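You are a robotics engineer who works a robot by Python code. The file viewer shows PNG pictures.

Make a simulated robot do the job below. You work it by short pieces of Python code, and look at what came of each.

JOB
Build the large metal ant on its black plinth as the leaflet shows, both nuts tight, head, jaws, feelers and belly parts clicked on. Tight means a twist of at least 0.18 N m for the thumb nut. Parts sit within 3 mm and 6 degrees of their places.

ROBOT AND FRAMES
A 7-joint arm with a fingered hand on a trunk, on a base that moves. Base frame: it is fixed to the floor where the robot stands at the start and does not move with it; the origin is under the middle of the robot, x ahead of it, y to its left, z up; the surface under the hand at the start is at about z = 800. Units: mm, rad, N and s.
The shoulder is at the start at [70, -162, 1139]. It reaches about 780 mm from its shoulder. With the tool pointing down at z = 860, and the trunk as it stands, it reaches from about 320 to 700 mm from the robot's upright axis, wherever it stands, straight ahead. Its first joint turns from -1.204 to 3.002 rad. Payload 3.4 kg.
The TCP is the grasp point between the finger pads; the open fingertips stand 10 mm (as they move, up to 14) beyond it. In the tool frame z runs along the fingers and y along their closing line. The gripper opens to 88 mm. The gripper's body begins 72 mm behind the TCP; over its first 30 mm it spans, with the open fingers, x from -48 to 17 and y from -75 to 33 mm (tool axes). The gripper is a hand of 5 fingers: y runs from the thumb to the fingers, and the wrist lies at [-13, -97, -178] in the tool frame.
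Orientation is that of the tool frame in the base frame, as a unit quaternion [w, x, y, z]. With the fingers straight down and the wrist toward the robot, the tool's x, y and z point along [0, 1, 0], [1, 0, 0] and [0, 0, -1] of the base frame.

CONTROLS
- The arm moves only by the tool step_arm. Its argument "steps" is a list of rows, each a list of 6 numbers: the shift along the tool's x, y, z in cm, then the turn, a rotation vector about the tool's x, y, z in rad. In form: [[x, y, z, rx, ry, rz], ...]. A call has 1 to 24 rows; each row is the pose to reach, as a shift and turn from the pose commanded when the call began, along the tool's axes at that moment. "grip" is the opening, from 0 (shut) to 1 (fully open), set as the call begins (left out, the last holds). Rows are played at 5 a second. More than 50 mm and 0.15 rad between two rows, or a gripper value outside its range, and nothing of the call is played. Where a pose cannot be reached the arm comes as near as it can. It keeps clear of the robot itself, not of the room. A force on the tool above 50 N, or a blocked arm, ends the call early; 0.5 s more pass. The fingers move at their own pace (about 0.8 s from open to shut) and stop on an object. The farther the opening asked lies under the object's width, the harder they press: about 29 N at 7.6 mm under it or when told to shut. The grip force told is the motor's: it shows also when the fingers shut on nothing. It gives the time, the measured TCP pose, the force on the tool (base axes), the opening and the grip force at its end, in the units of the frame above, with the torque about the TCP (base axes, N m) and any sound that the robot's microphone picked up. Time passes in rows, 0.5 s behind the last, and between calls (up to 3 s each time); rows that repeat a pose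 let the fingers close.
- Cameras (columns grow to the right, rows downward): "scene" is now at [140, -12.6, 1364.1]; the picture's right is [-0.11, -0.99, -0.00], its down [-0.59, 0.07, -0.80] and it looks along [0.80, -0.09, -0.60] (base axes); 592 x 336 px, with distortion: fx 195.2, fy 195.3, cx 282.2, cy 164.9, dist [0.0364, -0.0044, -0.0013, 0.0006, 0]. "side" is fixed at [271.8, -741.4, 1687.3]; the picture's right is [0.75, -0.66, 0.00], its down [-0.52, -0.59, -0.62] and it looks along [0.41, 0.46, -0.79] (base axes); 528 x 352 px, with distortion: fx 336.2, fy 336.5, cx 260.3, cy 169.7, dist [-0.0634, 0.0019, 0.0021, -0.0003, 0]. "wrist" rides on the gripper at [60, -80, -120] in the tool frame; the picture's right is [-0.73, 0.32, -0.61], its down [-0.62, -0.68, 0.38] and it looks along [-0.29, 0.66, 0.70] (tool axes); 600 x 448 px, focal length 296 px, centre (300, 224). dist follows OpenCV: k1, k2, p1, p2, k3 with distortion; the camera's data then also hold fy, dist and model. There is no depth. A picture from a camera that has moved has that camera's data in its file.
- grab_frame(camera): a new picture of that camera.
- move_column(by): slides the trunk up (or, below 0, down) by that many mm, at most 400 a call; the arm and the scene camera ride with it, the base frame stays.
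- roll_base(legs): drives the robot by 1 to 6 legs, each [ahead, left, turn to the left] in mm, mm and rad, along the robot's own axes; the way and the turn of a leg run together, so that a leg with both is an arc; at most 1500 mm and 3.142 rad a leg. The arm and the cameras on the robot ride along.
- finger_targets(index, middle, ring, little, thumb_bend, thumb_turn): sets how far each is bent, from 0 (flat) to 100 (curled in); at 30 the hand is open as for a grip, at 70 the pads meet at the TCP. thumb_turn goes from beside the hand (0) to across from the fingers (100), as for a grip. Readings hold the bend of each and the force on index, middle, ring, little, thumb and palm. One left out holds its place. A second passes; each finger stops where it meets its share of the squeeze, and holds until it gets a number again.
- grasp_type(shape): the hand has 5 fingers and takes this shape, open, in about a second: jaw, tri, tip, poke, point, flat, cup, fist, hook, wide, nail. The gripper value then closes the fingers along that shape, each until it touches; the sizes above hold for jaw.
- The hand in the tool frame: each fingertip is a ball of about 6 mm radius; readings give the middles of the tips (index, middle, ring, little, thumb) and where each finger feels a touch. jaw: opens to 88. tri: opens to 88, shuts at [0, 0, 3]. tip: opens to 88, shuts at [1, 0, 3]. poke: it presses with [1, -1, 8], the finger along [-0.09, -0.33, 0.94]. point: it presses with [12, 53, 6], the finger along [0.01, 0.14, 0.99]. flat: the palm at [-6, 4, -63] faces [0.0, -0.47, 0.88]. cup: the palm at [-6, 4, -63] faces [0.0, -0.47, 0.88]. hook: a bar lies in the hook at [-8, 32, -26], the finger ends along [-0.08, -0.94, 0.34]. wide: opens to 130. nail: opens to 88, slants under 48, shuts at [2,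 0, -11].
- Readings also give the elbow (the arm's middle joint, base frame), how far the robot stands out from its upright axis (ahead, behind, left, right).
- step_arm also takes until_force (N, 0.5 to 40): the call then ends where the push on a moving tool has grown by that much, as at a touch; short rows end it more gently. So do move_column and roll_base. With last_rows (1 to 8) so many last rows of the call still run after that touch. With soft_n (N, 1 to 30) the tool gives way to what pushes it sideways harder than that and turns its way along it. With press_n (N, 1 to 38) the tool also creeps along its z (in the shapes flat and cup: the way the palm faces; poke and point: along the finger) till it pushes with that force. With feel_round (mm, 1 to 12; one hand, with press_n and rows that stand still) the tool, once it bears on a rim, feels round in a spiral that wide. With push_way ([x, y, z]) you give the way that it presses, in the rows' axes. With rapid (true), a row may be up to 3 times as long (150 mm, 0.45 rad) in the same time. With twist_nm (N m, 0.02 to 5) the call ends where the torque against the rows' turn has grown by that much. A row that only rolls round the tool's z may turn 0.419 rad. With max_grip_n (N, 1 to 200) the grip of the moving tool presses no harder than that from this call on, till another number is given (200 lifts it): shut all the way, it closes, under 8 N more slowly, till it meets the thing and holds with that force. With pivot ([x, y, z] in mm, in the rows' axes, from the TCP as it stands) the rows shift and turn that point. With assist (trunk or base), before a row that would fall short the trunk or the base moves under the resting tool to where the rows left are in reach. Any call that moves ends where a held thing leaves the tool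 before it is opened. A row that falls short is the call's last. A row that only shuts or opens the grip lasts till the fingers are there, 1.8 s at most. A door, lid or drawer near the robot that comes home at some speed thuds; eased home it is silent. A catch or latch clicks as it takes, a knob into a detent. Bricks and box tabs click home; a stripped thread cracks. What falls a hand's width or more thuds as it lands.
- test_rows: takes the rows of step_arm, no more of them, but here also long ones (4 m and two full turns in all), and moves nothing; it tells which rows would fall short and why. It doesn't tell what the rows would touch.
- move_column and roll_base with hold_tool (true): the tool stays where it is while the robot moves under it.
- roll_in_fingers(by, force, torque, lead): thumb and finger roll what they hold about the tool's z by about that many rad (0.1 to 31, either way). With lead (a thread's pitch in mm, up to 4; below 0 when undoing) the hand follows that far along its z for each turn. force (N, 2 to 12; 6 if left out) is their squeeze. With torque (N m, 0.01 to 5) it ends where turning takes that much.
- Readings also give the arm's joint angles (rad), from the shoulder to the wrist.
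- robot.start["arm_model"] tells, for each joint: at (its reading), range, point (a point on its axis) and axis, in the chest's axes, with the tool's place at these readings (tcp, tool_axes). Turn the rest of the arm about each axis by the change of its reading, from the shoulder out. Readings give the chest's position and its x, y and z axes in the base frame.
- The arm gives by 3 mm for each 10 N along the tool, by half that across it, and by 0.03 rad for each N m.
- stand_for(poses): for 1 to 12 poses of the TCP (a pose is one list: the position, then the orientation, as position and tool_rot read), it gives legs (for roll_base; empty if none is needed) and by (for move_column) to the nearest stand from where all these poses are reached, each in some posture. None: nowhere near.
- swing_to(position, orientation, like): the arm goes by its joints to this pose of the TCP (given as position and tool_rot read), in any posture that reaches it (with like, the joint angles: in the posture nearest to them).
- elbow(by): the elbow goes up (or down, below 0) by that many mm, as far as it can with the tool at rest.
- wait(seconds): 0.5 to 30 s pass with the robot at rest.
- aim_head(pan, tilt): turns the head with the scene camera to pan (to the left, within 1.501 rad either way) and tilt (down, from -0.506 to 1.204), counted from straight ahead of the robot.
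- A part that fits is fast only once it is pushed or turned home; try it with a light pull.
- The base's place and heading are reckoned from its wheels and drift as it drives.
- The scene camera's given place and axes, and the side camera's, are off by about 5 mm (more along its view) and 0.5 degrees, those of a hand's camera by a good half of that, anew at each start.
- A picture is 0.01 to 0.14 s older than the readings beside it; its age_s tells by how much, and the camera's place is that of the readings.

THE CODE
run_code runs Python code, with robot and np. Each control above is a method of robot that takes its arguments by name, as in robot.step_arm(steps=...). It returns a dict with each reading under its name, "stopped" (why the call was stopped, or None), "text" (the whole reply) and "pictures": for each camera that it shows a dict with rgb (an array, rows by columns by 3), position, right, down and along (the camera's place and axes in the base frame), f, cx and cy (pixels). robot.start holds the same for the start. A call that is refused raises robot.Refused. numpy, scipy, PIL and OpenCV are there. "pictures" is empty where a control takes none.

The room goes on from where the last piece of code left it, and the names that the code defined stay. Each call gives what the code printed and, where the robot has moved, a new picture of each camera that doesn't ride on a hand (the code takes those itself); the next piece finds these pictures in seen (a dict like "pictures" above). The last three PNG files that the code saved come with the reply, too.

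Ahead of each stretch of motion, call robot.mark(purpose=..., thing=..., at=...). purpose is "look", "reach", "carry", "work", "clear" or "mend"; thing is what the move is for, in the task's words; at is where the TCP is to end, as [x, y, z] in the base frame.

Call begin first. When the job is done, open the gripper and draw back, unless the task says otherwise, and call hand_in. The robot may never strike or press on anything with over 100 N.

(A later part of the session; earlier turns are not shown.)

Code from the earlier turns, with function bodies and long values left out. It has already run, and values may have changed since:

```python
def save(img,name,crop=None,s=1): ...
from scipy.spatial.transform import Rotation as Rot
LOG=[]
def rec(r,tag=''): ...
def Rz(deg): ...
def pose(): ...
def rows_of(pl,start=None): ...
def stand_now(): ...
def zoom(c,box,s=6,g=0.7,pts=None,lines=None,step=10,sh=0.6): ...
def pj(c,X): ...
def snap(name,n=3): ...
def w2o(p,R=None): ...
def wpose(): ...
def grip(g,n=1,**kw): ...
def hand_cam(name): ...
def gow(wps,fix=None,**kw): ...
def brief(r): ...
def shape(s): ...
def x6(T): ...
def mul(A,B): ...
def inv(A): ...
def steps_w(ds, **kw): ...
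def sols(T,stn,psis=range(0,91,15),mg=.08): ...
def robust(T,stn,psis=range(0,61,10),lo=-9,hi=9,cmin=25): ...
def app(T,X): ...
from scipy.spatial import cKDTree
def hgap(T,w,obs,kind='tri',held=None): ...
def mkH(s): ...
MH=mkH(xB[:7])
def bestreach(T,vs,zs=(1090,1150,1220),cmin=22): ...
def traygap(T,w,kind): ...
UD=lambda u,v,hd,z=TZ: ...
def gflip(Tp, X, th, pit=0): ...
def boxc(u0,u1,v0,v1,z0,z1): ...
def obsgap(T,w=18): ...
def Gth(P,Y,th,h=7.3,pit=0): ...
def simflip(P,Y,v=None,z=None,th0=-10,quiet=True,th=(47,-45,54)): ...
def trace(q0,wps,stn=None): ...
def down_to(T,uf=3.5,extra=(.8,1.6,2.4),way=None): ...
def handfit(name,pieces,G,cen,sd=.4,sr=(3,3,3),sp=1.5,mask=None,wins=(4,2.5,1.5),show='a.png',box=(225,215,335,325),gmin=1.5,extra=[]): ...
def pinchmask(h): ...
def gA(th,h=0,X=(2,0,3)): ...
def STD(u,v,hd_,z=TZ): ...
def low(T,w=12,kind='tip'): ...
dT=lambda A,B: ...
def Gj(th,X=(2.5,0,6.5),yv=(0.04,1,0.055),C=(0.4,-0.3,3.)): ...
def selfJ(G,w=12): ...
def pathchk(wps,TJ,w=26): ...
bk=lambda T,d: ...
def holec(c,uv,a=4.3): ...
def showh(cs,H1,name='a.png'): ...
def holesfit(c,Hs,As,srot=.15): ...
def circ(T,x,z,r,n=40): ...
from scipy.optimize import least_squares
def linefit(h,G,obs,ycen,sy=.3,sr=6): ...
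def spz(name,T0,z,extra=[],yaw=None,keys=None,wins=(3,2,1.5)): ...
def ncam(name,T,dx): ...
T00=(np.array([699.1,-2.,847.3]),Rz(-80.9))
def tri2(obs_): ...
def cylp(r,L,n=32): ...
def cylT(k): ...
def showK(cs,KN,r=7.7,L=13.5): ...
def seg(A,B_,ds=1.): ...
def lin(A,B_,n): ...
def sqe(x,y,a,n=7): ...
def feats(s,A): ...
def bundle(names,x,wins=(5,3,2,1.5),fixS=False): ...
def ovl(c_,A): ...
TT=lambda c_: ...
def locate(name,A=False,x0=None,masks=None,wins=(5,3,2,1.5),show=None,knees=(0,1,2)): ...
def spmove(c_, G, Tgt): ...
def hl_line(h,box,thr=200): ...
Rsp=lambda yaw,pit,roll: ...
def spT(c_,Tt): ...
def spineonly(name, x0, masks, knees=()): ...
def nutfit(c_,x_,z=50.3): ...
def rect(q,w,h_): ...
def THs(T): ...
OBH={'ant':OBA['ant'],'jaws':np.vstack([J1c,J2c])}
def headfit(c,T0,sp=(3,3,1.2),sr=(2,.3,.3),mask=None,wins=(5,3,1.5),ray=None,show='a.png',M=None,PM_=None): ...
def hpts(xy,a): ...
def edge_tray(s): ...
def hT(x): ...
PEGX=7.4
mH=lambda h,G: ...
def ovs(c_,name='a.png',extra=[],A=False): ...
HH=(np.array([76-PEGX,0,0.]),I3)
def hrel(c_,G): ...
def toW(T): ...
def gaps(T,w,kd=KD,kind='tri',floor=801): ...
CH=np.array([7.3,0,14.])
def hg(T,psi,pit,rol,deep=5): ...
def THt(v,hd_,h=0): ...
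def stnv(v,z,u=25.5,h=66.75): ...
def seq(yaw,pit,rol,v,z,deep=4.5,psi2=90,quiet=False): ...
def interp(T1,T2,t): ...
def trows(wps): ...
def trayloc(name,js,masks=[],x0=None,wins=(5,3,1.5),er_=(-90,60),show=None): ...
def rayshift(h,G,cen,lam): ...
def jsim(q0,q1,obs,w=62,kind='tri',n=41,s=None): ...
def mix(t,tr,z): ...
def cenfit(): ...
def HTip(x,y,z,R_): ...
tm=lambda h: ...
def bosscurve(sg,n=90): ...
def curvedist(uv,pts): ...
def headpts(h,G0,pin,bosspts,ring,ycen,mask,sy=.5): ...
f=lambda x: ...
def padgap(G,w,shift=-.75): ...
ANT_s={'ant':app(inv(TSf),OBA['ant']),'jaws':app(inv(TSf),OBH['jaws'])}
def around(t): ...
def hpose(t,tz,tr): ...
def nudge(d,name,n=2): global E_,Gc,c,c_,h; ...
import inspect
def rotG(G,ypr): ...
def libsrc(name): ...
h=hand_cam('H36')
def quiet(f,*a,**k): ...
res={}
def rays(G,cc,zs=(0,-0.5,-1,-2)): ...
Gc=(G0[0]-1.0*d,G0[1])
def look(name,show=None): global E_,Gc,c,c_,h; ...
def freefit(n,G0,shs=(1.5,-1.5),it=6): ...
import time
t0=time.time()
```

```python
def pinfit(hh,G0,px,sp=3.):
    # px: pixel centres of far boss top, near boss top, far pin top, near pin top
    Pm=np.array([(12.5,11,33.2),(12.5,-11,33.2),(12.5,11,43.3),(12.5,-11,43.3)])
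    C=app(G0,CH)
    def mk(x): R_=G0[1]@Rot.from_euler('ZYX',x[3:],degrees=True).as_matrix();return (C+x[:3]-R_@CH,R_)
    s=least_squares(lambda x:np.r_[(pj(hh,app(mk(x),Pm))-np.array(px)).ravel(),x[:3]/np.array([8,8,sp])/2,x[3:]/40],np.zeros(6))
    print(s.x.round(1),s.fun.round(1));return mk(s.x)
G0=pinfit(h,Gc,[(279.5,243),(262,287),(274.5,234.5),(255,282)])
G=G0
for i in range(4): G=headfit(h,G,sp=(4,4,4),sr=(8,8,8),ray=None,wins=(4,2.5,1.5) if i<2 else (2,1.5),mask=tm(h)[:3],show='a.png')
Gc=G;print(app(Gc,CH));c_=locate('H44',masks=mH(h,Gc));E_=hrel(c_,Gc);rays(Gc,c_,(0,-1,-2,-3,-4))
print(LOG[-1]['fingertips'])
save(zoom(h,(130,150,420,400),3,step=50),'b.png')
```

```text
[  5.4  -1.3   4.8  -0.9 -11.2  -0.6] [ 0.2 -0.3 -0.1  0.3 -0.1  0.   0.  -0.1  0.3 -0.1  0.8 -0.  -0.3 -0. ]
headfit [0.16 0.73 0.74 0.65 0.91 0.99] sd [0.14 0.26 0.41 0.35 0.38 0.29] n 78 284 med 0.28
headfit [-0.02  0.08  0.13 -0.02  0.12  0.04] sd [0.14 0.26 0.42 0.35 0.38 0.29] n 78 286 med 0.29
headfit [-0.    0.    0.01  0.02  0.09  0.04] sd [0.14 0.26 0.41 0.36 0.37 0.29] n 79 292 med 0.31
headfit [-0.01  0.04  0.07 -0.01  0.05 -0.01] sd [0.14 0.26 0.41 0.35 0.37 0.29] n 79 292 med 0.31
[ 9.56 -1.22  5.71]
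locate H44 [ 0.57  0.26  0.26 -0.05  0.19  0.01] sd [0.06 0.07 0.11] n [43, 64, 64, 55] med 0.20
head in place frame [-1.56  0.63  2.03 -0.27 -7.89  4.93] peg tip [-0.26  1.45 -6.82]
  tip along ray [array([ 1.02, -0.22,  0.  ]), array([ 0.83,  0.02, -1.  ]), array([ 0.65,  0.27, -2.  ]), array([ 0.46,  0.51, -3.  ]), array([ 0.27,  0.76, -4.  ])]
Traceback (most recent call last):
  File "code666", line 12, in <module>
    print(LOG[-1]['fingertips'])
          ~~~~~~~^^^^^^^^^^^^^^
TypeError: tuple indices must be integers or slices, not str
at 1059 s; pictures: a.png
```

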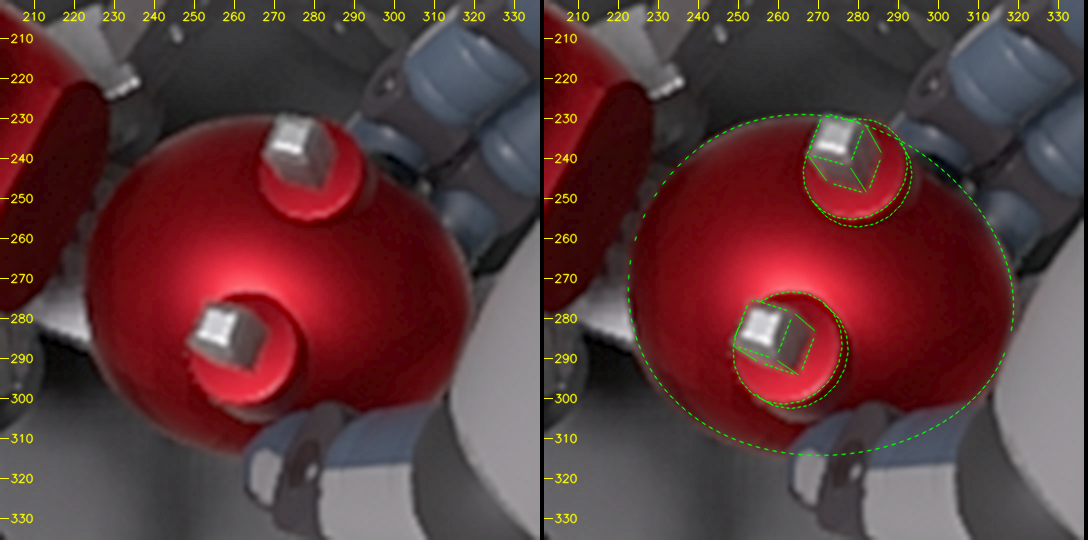

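```python
print(LOG[-1][-1]['fingertips'])
Tn=mul(T00,TT(c_))
for w in (26,36,44,48): print(w,hgap(Tn,w,OBH))
# head vs thorax
Hw=app(mul(T00,mul(TT(c_),Gc)),np.array([(7.3+22*np.cos(a)*np.cos(b),20*np.sin(a)*np.cos(b),14+16*np.sin(b)) for a in np.linspace(0,6.28,40) for b in np.linspace(-.6,1.2,12)]))
print(cKDTree(OBH['ant']).query(Hw)[0].min())
print(list(ANT_s))
save(zoom(h,(130,150,420,400),3,step=50),'b.png')
print(MH.__dict__.keys())
```

```text
[[7.5, 19.5, 2.4], [-7.9, 15.1, 3.6], [-20.4, -3.5, -52.7], [-30.8, -4.9, -56.5], [-1.6, -20.1, 2.1]]
26 {'ant': (6.1, 'middle'), 'jaws': (6.0, 'middle')}
36 {'ant': (6.4, 'ring'), 'jaws': (6.4, 'ring')}
44 {'ant': (6.4, 'ring'), 'jaws': (6.4, 'ring')}
48 {'ant': (6.4, 'ring'), 'jaws': (6.4, 'ring')}
10.153687050851175
['ant', 'jaws']
dict_keys(['x0', 'x1', 'co', 'zc', 'kz', 'sl', 'rings', 'open0', 'zb'])
at 1059 s; pictures: b.png
```

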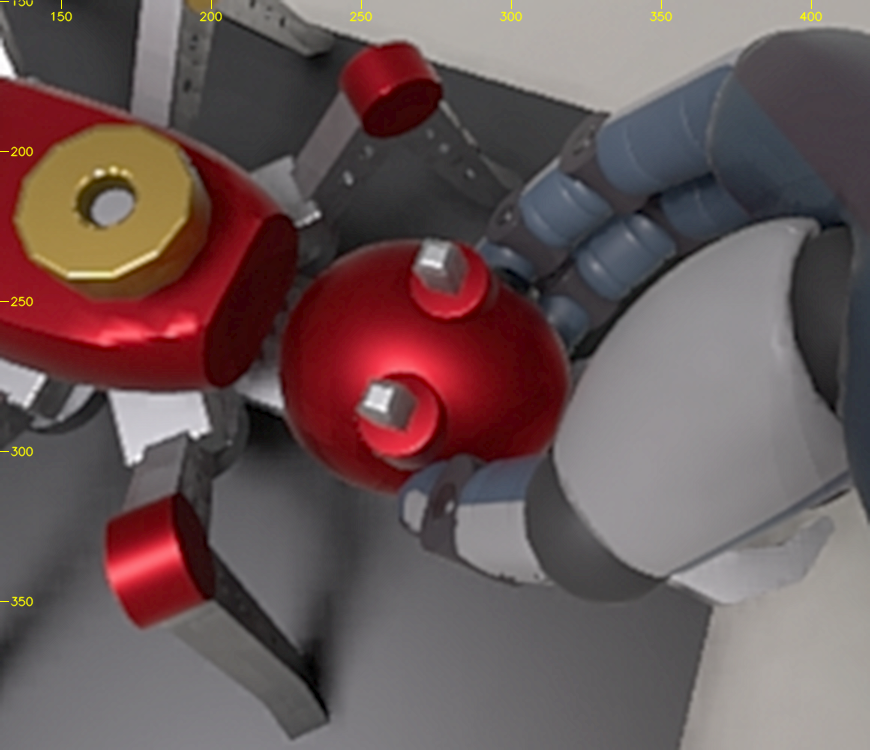

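```python
robot.mark(purpose="clear",thing="head",at=[float(v) for v in wpose()[0]])
r=grip(0.53,4)
c=snap('H45',10);h=hand_cam('H45')
c_=locate('H45',masks=mH(h,Gc))
G=mul(inv(TT(c_)),HTip(0,0.3,-7,np.eye(3)))
for i in range(3): G=headfit(h,G,sp=(4,4,4),sr=(8,8,8),ray=None,wins=(6,4,2.5,1.5) if i<1 else (2,1.5),mask=tm(h)[:3],show='a.png')
Gc=G;E_=hrel(c_,Gc);rays(Gc,c_,(-4,-6,-8,-10))
```

```text
t 1060.3 F [-0.3, -0.6, 0.4] T [0.02, 0.0, 0.02] w 46.3 ff 0.1 [0.0, 0.0, 0.1, 0.0, 0.0, 0.0] q [-0.934, 2.161, -0.534, 1.155, -2.208, -0.677, -0.695]
   > mean force: [-0.19, -1.22, 0.56]
   tips [[7.1, 29.0, 3.1], [-7.8, 29.4, 2.8], [-20.7, -5.4, -47.3], [-29.6, -6.2, -51.8], [0.5, -30.3, 2.2]]
locate H45 [ 0.88 -1.18  0.6   0.1   0.15 -0.07] sd [0.06 0.06 0.11] n [41, 64, 65, 55] med 0.19
headfit [-0.81  0.84  1.75  3.06  0.13  0.58] sd [0.15 0.29 0.45 0.28 0.37 0.34] n 88 303 med 0.33
headfit [ 0.    0.01 -0.01  0.08  0.02  0.1 ] sd [0.15 0.29 0.44 0.28 0.37 0.34] n 88 301 med 0.33
headfit [-0.02  0.06  0.1   0.05  0.06  0.01] sd [0.15 0.3  0.45 0.28 0.38 0.35] n 88 298 med 0.34
head in place frame [-0.38  0.34  0.85  3.2   0.2   0.69] peg tip [-0.43  0.87 -9.17]
  tip along ray [array([ 0.37, -0.42, -4.  ]), array([ 0.06,  0.08, -6.  ]), array([-0.25,  0.58, -8.  ]), array([ -0.56,   1.08, -10.  ])]
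at 1060 s; pictures: scene, side, a.png
```

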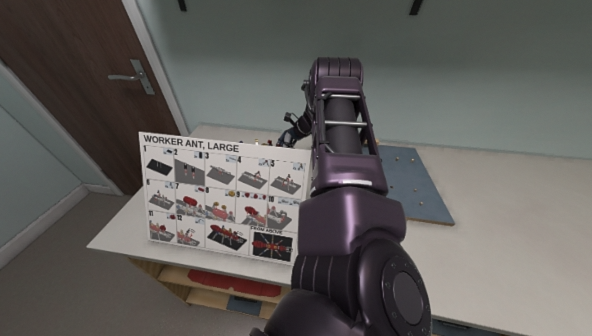

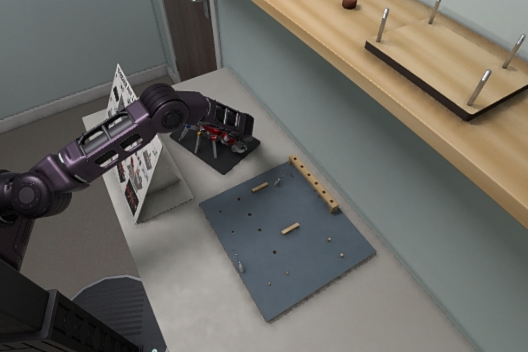

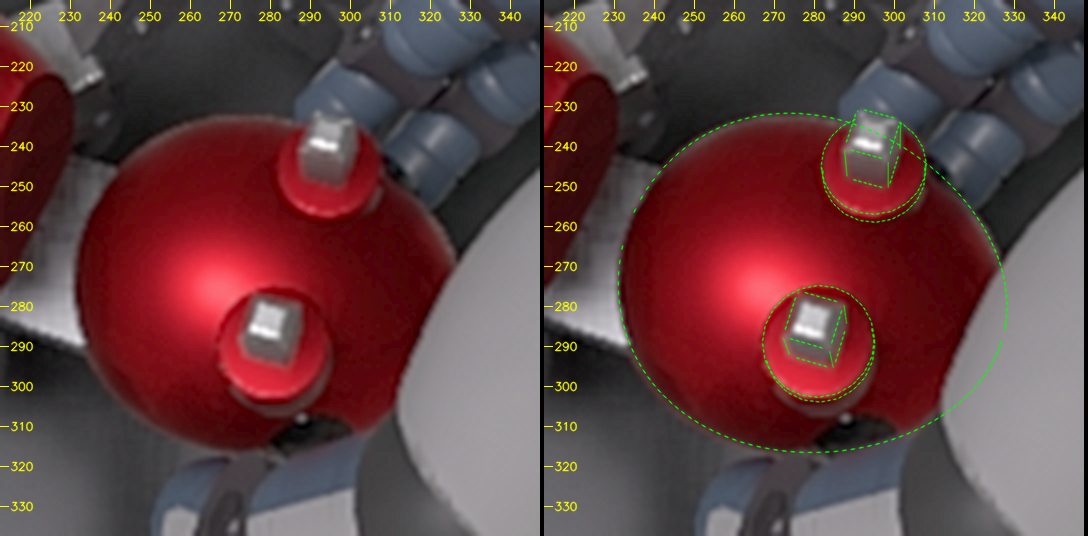

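```python
seen_=set()
for e in LOG:
    d=e[-1]
    if d.get('shape')=='tip':
        k=round(d['gripper_width']/3)
        if k not in seen_: seen_.add(k);print(d['time_s'],d['gripper_width'],d['fingertips'],d.get('touch'))
print(len(LOG),LOG[0][-1]['time_s'])
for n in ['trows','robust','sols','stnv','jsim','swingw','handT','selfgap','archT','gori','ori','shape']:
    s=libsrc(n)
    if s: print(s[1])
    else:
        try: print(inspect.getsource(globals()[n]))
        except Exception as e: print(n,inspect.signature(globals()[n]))
```

```text
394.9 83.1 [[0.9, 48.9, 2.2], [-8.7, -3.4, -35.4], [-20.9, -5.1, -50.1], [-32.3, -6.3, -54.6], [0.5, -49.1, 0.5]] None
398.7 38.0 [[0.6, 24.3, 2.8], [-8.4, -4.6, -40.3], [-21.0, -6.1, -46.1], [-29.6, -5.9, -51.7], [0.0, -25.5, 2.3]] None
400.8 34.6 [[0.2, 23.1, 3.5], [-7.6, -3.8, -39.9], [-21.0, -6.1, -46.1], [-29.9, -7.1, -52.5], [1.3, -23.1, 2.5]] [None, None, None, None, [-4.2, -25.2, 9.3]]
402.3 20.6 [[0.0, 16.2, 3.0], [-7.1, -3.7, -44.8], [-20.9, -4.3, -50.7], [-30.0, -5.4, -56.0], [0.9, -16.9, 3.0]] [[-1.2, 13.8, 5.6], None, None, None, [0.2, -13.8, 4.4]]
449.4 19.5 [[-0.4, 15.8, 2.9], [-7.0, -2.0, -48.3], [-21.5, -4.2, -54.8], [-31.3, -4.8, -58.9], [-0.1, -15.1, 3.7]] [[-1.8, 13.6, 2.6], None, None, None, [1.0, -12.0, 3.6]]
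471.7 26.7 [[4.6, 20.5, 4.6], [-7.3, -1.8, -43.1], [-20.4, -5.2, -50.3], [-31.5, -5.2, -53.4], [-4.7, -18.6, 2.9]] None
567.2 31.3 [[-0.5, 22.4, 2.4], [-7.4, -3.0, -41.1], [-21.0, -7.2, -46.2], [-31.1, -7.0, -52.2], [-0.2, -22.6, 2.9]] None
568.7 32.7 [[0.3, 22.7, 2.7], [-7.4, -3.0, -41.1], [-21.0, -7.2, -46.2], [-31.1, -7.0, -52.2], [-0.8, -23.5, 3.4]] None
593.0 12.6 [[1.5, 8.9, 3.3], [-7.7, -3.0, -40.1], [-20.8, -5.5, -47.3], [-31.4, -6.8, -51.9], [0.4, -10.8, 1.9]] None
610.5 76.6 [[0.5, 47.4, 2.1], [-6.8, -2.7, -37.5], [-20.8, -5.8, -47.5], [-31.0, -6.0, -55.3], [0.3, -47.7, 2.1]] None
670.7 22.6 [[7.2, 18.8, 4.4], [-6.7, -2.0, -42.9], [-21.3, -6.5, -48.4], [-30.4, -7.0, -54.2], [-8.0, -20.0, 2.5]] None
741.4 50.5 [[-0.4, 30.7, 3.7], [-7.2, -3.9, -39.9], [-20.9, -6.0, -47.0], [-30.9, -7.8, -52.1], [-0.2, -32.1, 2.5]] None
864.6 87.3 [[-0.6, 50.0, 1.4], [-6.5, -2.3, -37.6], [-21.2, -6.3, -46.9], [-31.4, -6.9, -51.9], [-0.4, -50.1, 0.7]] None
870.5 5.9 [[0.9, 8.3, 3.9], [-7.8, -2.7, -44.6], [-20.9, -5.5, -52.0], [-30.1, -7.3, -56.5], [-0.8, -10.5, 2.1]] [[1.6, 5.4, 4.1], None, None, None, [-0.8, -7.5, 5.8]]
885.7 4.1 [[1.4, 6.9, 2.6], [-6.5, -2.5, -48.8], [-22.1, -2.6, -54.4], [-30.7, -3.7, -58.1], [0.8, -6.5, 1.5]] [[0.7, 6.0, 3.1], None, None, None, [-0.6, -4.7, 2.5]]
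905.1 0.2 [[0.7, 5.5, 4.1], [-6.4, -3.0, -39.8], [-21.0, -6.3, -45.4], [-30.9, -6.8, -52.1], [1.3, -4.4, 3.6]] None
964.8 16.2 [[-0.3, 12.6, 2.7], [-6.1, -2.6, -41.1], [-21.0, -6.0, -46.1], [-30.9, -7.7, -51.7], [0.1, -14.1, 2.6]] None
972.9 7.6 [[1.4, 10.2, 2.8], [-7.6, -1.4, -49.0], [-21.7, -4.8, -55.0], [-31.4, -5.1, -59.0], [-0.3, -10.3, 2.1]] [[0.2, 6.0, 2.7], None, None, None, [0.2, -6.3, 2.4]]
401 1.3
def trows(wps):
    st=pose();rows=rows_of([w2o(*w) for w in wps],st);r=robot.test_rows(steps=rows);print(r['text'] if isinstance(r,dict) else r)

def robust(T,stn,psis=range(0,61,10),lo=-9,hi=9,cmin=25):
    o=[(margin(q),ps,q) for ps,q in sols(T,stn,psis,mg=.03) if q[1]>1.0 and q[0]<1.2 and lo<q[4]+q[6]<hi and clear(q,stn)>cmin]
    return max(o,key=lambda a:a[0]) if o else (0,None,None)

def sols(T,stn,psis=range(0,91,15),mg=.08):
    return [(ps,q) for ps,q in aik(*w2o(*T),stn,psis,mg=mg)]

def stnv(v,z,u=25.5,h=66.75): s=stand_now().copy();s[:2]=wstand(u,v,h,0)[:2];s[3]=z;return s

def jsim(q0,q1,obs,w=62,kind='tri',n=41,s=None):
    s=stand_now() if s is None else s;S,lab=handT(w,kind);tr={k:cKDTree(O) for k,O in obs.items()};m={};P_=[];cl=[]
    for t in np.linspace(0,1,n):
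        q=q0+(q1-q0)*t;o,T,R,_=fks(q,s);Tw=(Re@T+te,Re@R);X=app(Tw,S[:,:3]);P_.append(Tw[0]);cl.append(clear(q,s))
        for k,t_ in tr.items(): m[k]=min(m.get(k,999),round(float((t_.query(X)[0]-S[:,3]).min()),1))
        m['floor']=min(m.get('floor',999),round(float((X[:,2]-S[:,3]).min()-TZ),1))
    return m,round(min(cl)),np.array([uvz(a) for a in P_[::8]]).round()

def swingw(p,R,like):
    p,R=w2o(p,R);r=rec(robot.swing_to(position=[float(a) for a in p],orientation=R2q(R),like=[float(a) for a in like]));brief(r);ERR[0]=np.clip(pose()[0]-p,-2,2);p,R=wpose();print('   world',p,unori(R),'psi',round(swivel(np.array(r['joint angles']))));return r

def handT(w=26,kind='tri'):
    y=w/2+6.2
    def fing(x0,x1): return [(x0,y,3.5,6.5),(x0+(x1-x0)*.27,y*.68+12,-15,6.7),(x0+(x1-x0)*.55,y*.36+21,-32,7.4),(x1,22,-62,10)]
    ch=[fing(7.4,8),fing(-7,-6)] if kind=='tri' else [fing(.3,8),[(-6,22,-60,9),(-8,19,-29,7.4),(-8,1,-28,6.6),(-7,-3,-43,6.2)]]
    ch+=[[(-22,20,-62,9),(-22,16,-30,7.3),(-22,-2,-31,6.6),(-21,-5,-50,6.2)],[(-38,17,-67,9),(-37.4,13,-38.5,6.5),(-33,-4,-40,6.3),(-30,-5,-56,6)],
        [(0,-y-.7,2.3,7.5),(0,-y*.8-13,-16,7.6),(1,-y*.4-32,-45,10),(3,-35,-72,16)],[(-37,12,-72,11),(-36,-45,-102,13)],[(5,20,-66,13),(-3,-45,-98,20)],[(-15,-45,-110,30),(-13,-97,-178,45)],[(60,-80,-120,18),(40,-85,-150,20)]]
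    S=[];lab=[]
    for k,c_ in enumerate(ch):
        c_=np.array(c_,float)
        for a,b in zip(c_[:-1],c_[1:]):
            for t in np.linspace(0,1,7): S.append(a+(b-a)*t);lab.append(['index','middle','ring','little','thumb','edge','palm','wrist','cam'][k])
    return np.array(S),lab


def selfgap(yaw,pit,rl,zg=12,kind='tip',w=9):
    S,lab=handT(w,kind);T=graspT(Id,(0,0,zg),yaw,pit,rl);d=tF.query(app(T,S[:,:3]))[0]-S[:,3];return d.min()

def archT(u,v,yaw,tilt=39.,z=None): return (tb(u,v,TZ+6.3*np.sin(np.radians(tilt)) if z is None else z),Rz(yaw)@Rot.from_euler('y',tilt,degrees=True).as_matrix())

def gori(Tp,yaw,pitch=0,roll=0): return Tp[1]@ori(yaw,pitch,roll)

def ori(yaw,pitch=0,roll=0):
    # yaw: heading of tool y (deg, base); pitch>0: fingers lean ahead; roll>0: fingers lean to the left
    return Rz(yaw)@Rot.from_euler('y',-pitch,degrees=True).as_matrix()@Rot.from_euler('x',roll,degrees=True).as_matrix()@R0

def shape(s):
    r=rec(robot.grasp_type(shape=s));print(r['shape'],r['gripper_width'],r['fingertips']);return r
at 1060 s; pictures: none, as the robot has not moved
```

```python
print(MH.x0,MH.x1,MH.co,MH.zc,MH.kz,MH.sl,MH.zb,np.array(MH.rings).shape if not isinstance(MH.rings,int) else MH.rings)
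print([m for m in dir(MH) if not m.startswith('_')])
stn=stand_now();print(stn)
for pit in (0,-5):
  for rl in (10,15,20,25,30):
    R=Rsp(3,pit,rl);Tt=(np.array([80.7,0.6,41.5])-R@[0.3,-0.9,3],R);Tw=mul(T00,Tt)
    m,ps,q=robust(Tw,stn,psis=range(0,41,5));print(pit,rl,round(m,2),ps,None if q is None else q.round(2),hgap(Tw,28,OBH,'tip'))
```

```text
-18.142061395674563 32.904347069559684 [ -0.     0.01  -0.85   7.82 458.24] 13.968007130795279 0.8363534257753262 0.0 0.0 (0,)
['P', 'cam', 'cloud', 'co', 'dr', 'face', 'kz', 'open0', 'pts', 'r', 'rings', 'samples', 'silt', 'sl', 'x0', 'x1', 'zb', 'zc']
[  -3.3 -112.7   54.6 1123.6]
0 10 0.58 40 [-0.39  1.99 -0.39  1.5   1.55 -0.27  1.07] {'ant': (26.8, 'index'), 'jaws': (33.1, 'thumb')}
0 15 0.6 40 [-0.35  1.96 -0.44  1.47  1.83 -0.19  0.82] {'ant': (26.8, 'index'), 'jaws': (33.0, 'thumb')}
0 20 0.54 40 [-0.32  1.94 -0.49  1.45  2.33 -0.15  0.35] {'ant': (26.7, 'index'), 'jaws': (33.0, 'thumb')}
0 25 0.56 30 [-0.43  2.   -0.54  1.42  0.62  0.19  2.2 ] {'ant': (26.7, 'index'), 'jaws': (32.9, 'thumb')}
0 30 0.64 35 [-0.35  1.93 -0.56  1.39  0.53  0.24  2.27] {'ant': (26.7, 'index'), 'jaws': (32.8, 'thumb')}
-5 10 0.58 40 [-0.46  1.99 -0.32  1.41  1.95 -0.35  0.7 ] {'ant': (26.3, 'index'), 'jaws': (33.4, 'index')}
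-5 15 0.6 40 [-0.43  1.97 -0.36  1.39  2.19 -0.31  0.49] {'ant': (26.5, 'index'), 'jaws': (33.4, 'index')}
-5 20 0.44 20 [-0.6   2.13 -0.51  1.37  0.48  0.26  2.46] {'ant': (26.6, 'index'), 'jaws': (33.4, 'index')}
-5 25 0.52 25 [-0.54  2.05 -0.5   1.34  0.45  0.3   2.47] {'ant': (26.6, 'index'), 'jaws': (33.5, 'index')}
-5 30 0.55 25 [-0.54  2.02 -0.51  1.31  0.61  0.37  2.34] {'ant': (26.6, 'index'), 'jaws': (33.5, 'index')}
at 1060 s; pictures: none, as the robot has not moved
```

```python
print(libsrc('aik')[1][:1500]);print(QR if 'QR' in globals() else [j['range'] for j in robot.start['arm_model']['joints']] if 'joints' in robot.start['arm_model'] else robot.start['arm_model'].keys())
for pit in (0,-3):
  for rl in (0,10,20,30,40):
    R=Rsp(3,pit,rl);Tt=(np.array([80.7,0.6,41.5])-R@[0.3,-0.9,3],R);Tw=mul(T00,Tt)
    print(pit,rl,[(ps,q.round(2).tolist()[3:]) for ps,q in sols(Tw,stn,(0,15),mg=0.0) if q[1]>1 and q[0]<1.2])
```

```text
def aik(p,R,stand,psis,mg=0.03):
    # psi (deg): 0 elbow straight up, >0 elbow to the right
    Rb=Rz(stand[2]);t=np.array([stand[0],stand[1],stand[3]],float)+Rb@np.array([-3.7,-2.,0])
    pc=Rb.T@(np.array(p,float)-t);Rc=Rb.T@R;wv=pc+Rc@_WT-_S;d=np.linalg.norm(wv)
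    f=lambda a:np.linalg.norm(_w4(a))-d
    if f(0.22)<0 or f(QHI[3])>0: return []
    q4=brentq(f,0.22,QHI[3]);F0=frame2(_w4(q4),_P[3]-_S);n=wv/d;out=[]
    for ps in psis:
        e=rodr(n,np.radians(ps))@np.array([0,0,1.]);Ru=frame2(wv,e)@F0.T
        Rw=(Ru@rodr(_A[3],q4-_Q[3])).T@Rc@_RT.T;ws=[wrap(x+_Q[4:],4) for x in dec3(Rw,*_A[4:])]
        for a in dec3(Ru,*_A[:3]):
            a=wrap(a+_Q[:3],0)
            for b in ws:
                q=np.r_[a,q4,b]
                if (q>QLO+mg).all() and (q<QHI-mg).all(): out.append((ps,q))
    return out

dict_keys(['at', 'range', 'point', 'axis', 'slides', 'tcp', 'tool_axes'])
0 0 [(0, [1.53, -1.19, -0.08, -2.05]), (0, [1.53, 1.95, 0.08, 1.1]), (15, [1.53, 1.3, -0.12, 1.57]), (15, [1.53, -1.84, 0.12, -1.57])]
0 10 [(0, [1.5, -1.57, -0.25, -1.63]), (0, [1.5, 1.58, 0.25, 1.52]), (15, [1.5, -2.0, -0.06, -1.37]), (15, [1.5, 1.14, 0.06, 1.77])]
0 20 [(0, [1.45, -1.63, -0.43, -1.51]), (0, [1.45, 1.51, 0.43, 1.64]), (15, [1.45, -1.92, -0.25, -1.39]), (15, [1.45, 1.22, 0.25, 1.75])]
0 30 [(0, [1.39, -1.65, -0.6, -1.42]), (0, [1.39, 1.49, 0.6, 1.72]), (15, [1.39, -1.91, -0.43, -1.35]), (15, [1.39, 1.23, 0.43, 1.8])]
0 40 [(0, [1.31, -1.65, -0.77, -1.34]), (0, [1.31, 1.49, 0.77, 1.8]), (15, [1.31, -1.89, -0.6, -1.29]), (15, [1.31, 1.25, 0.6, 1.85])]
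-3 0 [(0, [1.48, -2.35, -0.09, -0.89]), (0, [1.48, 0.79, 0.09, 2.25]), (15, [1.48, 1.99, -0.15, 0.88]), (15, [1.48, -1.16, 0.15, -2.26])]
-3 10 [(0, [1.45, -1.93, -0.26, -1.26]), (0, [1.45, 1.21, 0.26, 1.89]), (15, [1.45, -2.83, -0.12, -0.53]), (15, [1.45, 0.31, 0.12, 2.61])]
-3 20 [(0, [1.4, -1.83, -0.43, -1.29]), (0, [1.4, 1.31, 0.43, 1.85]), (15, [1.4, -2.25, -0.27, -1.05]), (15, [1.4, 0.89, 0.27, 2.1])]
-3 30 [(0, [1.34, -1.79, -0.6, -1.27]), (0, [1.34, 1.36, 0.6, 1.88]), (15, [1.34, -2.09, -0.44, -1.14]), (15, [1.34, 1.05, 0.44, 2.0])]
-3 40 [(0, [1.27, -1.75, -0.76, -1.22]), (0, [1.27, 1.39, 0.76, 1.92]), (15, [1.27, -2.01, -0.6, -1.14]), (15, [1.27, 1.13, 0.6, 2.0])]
at 1060 s; pictures: none, as the robot has not moved
```

```python
T0s=TT(c_)
Hs=mul(T0s,Gc)
th=np.linspace(0,2*np.pi,48)
HEADP=np.array([(7.38+25.5*np.cos(b),21.4*np.sin(b)*np.cos(a),14+17.9*np.sin(b)*np.sin(a)) for a in th for b in np.linspace(.05,3.1,40)]+[(12.5+dx,s*11+dy,z) for s in (1,-1) for dx in (-2.55,0,2.55) for dy in (-2.55,0,2.55) for z in np.arange(33,43.6,1.5)]+[(12.5+6.3*np.cos(a),s*11+6.3*np.sin(a),z) for s in (1,-1) for a in th for z in (29,31,33.2)])
OBN=dict(OBH);OBN['head']=app(mul(T00,Hs),HEADP)
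Rp=Rsp(3.2,0,27)
W1=(T0s[0]-T0s[1][:,2]*14,T0s[1]);W2=(np.array([87.,1.5,46]),(Rot.from_matrix(T0s[1])*Rot.from_rotvec(0.6*(Rot.from_matrix(T0s[1]).inv()*Rot.from_matrix(Rp)).as_rotvec())).as_matrix());W3=(np.array([84.,0.5,64]),Rp)
for W in (T0s,W1,W2,W3): print(W[0].round(1),hgap(mul(T00,W),53,OBN))
wps=[spT(c_,W) for W in (W1,W2,W3)];trows(wps)
r=gow(wps,v=25,w=0.1,grip=0.6,fix=0)
r=shape('tip')
```

```text
[81.9  0.8 15.2] {'ant': (5.6, 'ring'), 'jaws': (5.6, 'ring'), 'head': (5.1, 'thumb')}
[89.7  4.2 26.3] {'ant': (11.9, 'middle'), 'jaws': (12.0, 'middle'), 'head': (5.3, 'thumb')}
[87.   1.5 46. ] {'ant': (19.2, 'index'), 'jaws': (26.8, 'middle'), 'head': (11.2, 'middle')}
[84.   0.5 64. ] {'ant': (28.4, 'index'), 'jaws': (47.1, 'middle'), 'head': (17.2, 'middle')}
every row is in reach
fingertips at the last pose, as now bent (base frame): [[734.0, -83.0, 912.0], [737.0, -96.0, 906.0], [709.0, -136.0, 944.0], [710.0, -146.0, 945.0], [678.0, -100.0, 910.0]]
t 1061.9 F [0.3, -1.3, -0.6] T [-0.02, -0.02, 0.04] w 51.8 ff 0.0 [0.0, 0.0, 0.0, 0.0, 0.0, 0.0] q [-0.408, 2.11, -0.663, 1.473, -2.154, -0.291, -1.204]
   world [712.64 -84.26 912.6 ] [12.49 -0.13 26.7 ] err [-1.34 -0.55  1.89] psi 22 clear 84
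tip 83.0 [[-0.5, 49.1, 2.1], [-7.8, -3.2, -36.0], [-20.7, -5.4, -47.3], [-29.6, -6.2, -51.8], [0.5, -50.2, 1.3]]
at 1063 s; pictures: scene, side
```

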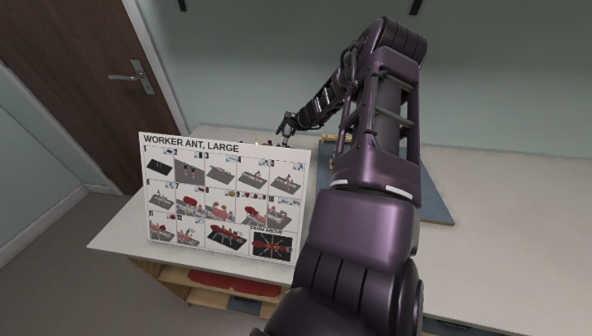

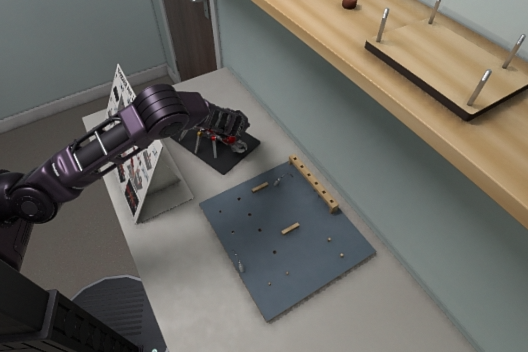

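```python
c=snap('H46',10);h=hand_cam('H46')
def headmask_sp(cc,Hs): return mH(hand_cam_like(cc),None)
c_=locate('H46',masks=[]);G=mul(inv(TT(c_)),Hs);c_=locate('H46',masks=mH(h,G));G=mul(inv(TT(c_)),Hs)
for i in range(3): G=headfit(h,G,sp=(4,4,4),sr=(8,8,8),ray=None,wins=(4,2.5,1.5) if i<1 else (2,1.5),mask=tm(h)[:3],show='a.png')
Gc=G;E_=hrel(c_,Gc);rays(Gc,c_,(-8,-9,-10));print(x6(TT(c_)))
save(zoom(h,(0,0,600,448),2,step=50),'b.png')
```

```text
locate H46 [ 0.43 -0.54 -0.82  0.06  0.07 -0.02] sd [0.1  0.12 0.16] n [79, 64, 65, 57] med 0.21
locate H46 [ 0.41 -0.55 -0.78  0.06  0.05 -0.03] sd [0.1  0.13 0.17] n [35, 62, 65, 57] med 0.18
headfit [ 0.22  0.01 -0.27  0.16  0.11  0.74] sd [0.23 0.32 0.62 0.31 0.38 0.39] n 106 313 med 0.29
headfit [ 0.03 -0.05 -0.12 -0.04 -0.06  0.04] sd [0.23 0.32 0.62 0.31 0.38 0.39] n 105 308 med 0.30
headfit [-0.05  0.1   0.24  0.02  0.13  0.02] sd [0.23 0.32 0.62 0.31 0.38 0.39] n 106 310 med 0.29
head in place frame [-0.54  0.57  1.1   3.34  0.38  1.49] peg tip [-0.64  1.26 -8.94]
  tip along ray [array([-0.56,  0.84, -8.  ]), array([-0.64,  1.29, -9.  ]), array([ -0.72,   1.73, -10.  ])]
[  83.98   -0.21   64.12 -176.78  -26.86 -179.82]
at 1063 s; pictures: a.png, b.png
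```

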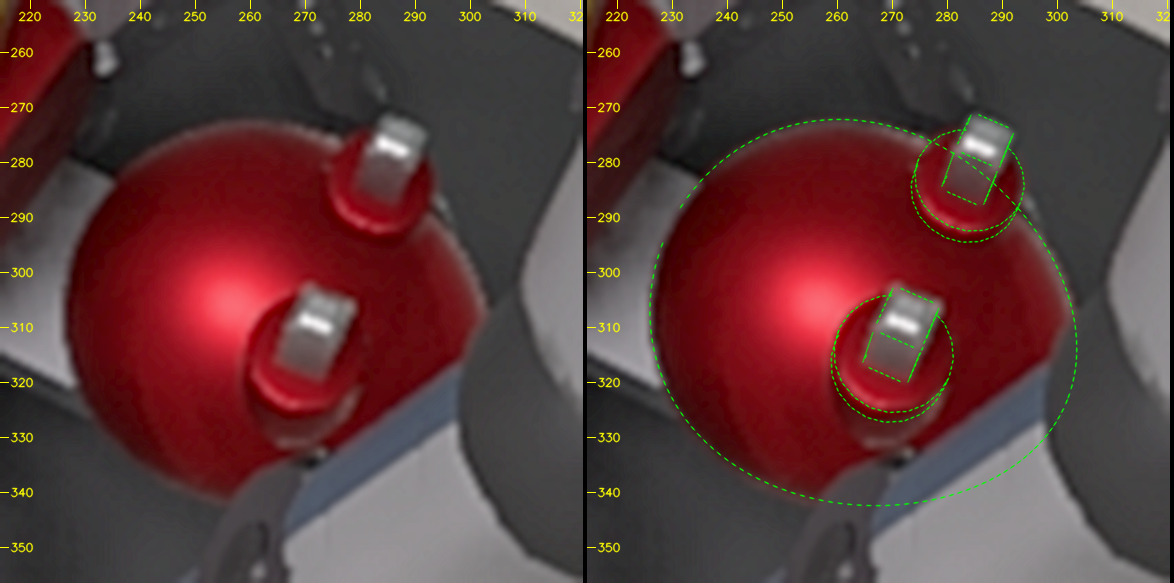

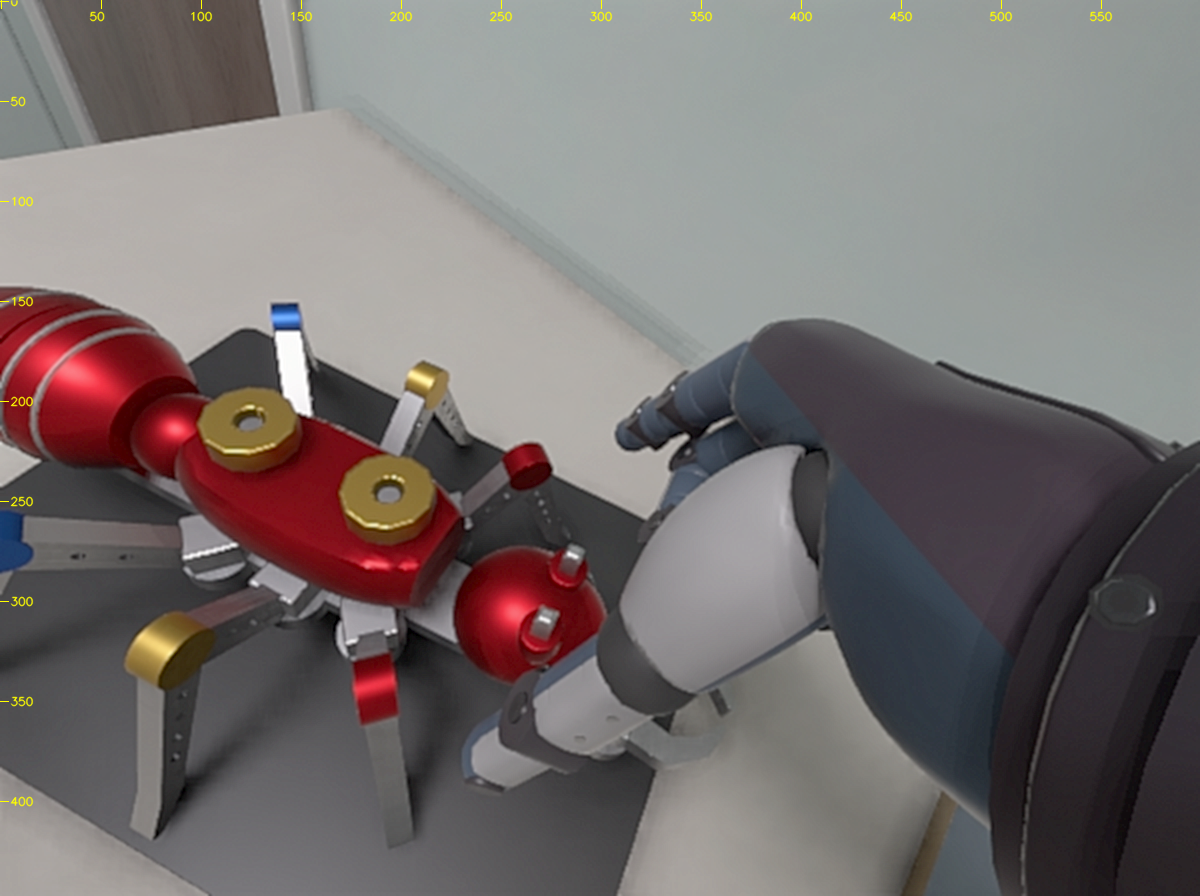

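```python
Hs=mul(TT(c_),Gc);PC=app(Hs,(12.5,0,40.0));print(PC)
Tp_=(PC-Rp@[0.2,-0.9,3.0],Rp);Tw=spT(c_,Tp_)
robot.mark(purpose="reach",thing="head",at=[float(v) for v in Tw[0]])
r=gow([Tw],v=8,w=0.1,grip=0.42,fix=0,hold=1)
c=snap('H47',10);h=hand_cam('H47');G=mul(inv(Tp_),Hs);c_=locate('H47',masks=mH(h,G));G=mul(inv(TT(c_)),Hs)
Gc=headfit(h,G,sp=(1,1,1),sr=(2,2,2),ray=.3,wins=(3,2,1.5),mask=tm(h)[:3],show='a.png');hrel(c_,Gc);print('pins mid in tool',app(Gc,(12.5,0,40)).round(2),app(G,(12.5,0,40)).round(2),r['fingertips'])
```

```text
[80.86  0.28 41.01]
t 1064.4 F [0.3, -0.3, -0.1] T [0.0, 0.02, -0.02] w 35.4 ff 0.1 [0.0, 0.0, 0.0, 0.1, 0.0, 0.1] q [-0.429, 2.04, -0.602, 1.457, -2.157, -0.234, -1.251]
   world [713.67 -81.33 892.6 ] [11.9   0.24 26.83] err [-0.13  1.31  0.93] psi 26 clear 76
locate H47 [ 1.24 -0.01 -0.48  0.04  0.03 -0.01] sd [0.08 0.1  0.15] n [22, 61, 60, 58] med 0.17
headfit [-0.03 -0.13  0.04  0.41  0.17  0.22] sd [0.12 0.15 0.24 0.41 0.34 0.48] n 99 206 med 0.27
head in place frame [-0.57  0.45  1.08  3.75  0.53  1.72] peg tip [-0.69  1.22 -8.99]
pins mid in tool [-0.85 -1.7   3.91] [-0.74 -1.52  3.89] [[0.3, 24.1, 2.5], [-6.2, -2.8, -38.8], [-21.2, -5.9, -46.9], [-29.6, -6.2, -51.8], [-0.6, -23.8, 2.7]]
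at 1064 s; pictures: scene, side, a.png
```

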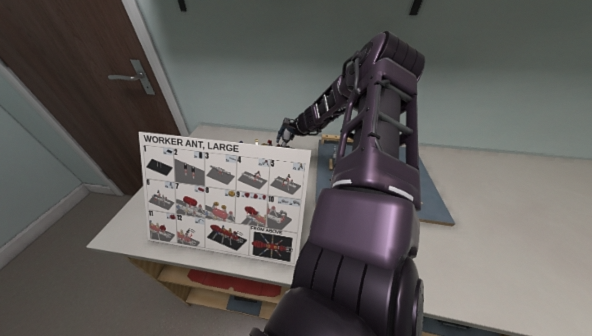

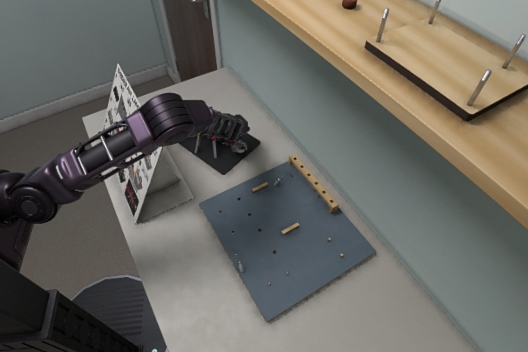

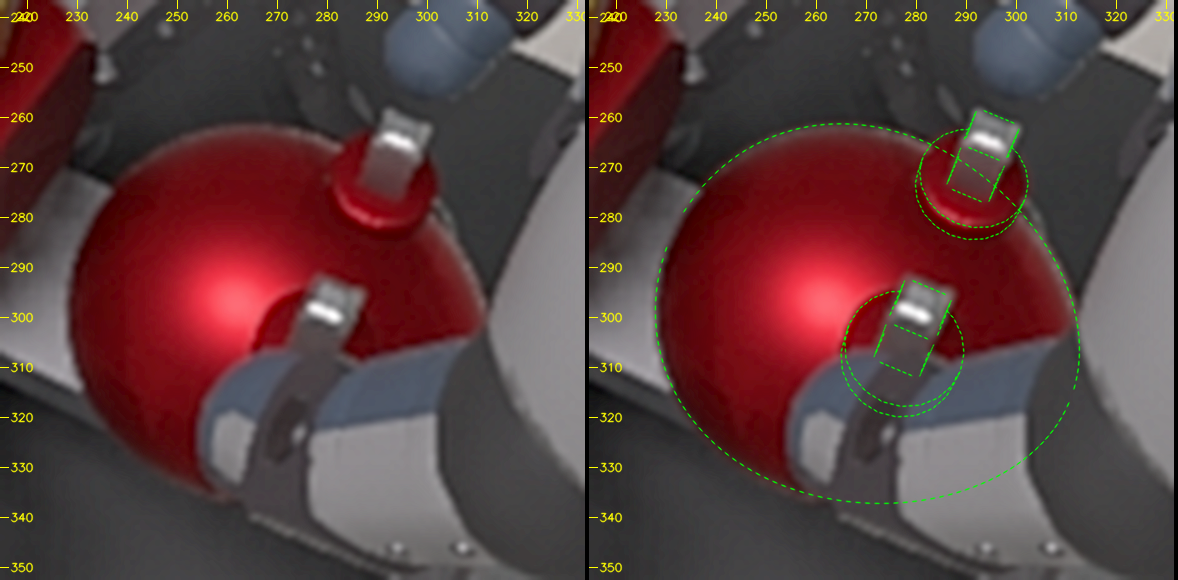

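```python
d=T00[1]@np.array((0,-0.5,-1.6))
r=steps_w([d]*7,grip=0.0,max_grip_n=8);print(r['fingertips'])
c=snap('H48',10);h=hand_cam('H48');c_=locate('H48',masks=mH(h,Gc));G=mul(inv(TT(c_)),Hs)
Gc=headfit(h,G,sp=(1,1,1),sr=(3,3,3),ray=.3,wins=(4,2,1.5),mask=tm(h)[:3],show='a.png');hrel(c_,Gc);print('pins mid in tool',app(Gc,(12.5,0,40)).round(2))
```

```text
t 1066.1 F [-0.1, -0.7, 0.0] T [0.0, -0.02, 0.03] w 23.5 ff 8.0 [7.2, 0.0, 0.1, 0.0, 7.3, 0.0] q [-0.431, 2.035, -0.599, 1.454, -2.159, -0.232, -1.255]
   > mean force: [-0.25, -0.04, 0.03]
   > touch: [[0.5, 13.0, 3.5], -, -, -, [0.1, -13.4, 2.1]]
   moved [ 1.03 -1.07 -1.7 ] world [714.7  -82.41 890.9 ] [11.9   0.24 26.83] clear 76
[[-0.3, 16.9, 2.4], [-7.1, -3.1, -47.4], [-21.2, -6.3, -52.4], [-29.5, -5.3, -56.6], [0.3, -18.5, 2.2]]
locate H48 [ 0.34 -0.66 -0.47  0.    0.02 -0.03] sd [0.07 0.09 0.14] n [20, 64, 57, 55] med 0.16
headfit [-0.06  0.18 -0.14 -0.93  0.27 -0.19] sd [0.13 0.15 0.24 1.36 0.66 0.76] n 92 153 med 0.22
head in place frame [-0.5   0.82  1.23  2.42  0.67  1.29] peg tip [-0.64  1.36 -8.85]
pins mid in tool [ 0.13 -1.51  2.36]
at 1066 s; pictures: scene, side, a.png
```

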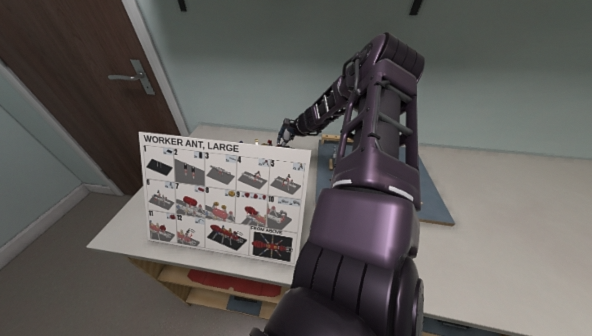

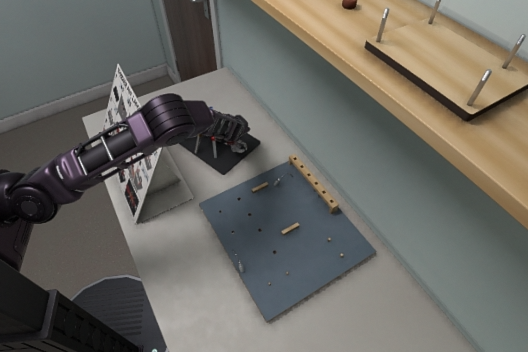

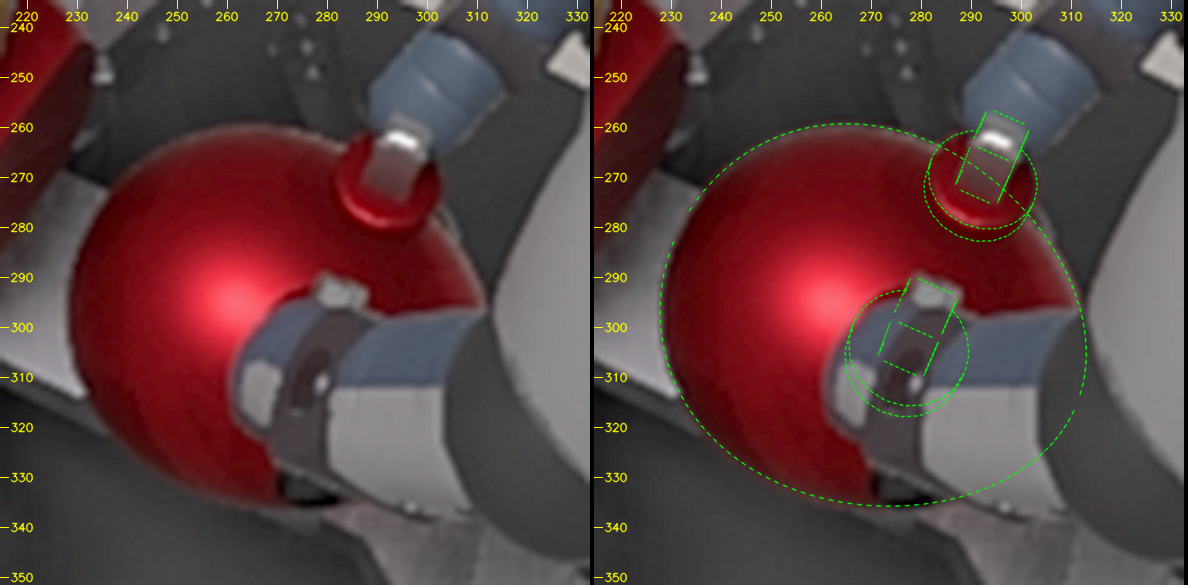

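```python
T0s=TT(c_);Rt=Rz(-3.2);pv=np.array([76,0,0.])
W=(pv+Rt@(T0s[0]-pv),Rt@T0s[1]);Ww=spT(c_,W)
robot.mark(purpose="work",thing="head",at=[float(v) for v in Ww[0]-[0,0,3]])
mid=spT(c_,(pv+Rz(-1.6)@(T0s[0]-pv),Rz(-1.6)@T0s[1]))
pl=[mid,Ww]+[(Ww[0]-[0,0,k],Ww[1]) for k in (1,2,3,4,5,6,7,8)]
r=rec(robot.step_arm(steps=rows_of([w2o(*w) for w in pl],pose()),until_force=10));brief(r)
c=snap('H49',10);h=hand_cam('H49');c_=locate('H49',masks=mH(h,Gc));G=mul(inv(TT(c_)),HH)
Gc=headfit(h,G,sp=(1,1,1),sr=(3,3,3),ray=.3,wins=(4,2,1.5),mask=tm(h)[:3],show='a.png');hrel(c_,Gc);print('pins mid in tool',app(Gc,(12.5,0,40)).round(2),x6(TT(c_)))
```

```text
t 1068.9 F [0.3, -0.4, 2.0] T [0.02, -0.01, -0.02] w 23.7 ff 7.5 [7.7, 0.0, 0.0, 0.0, 8.2, 0.0] q [-0.367, 1.997, -0.595, 1.487, -2.136, -0.138, -1.29]
   > touch: [[-0.2, 12.9, 2.5], -, -, -, [0.5, -13.8, 2.5]]
   > heard: snap
   > stopped in row 10: the force on the tool changed by as much as was asked; the commanded pose now lies on the row's line, as far along as the tool got
locate H49 [ 0.14  0.63 -0.95  0.03  0.01 -0.07] sd [0.08 0.12 0.19] n [13, 52, 56, 58] med 0.18
headfit [ 0.3   0.25  0.02 -0.5   0.33  2.15] sd [0.13 0.15 0.24 1.14 0.52 0.76] n 93 149 med 0.19
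head in place frame [-0.36  0.84  0.17 -0.5   0.33  2.15] peg tip [-0.41  1.15 -9.86]
pins mid in tool [ 0.44 -2.29  1.3 ] [  81.96    1.5    41.05 -179.88  -27.1   179.33]
at 1069 s; pictures: scene, side, a.png
```

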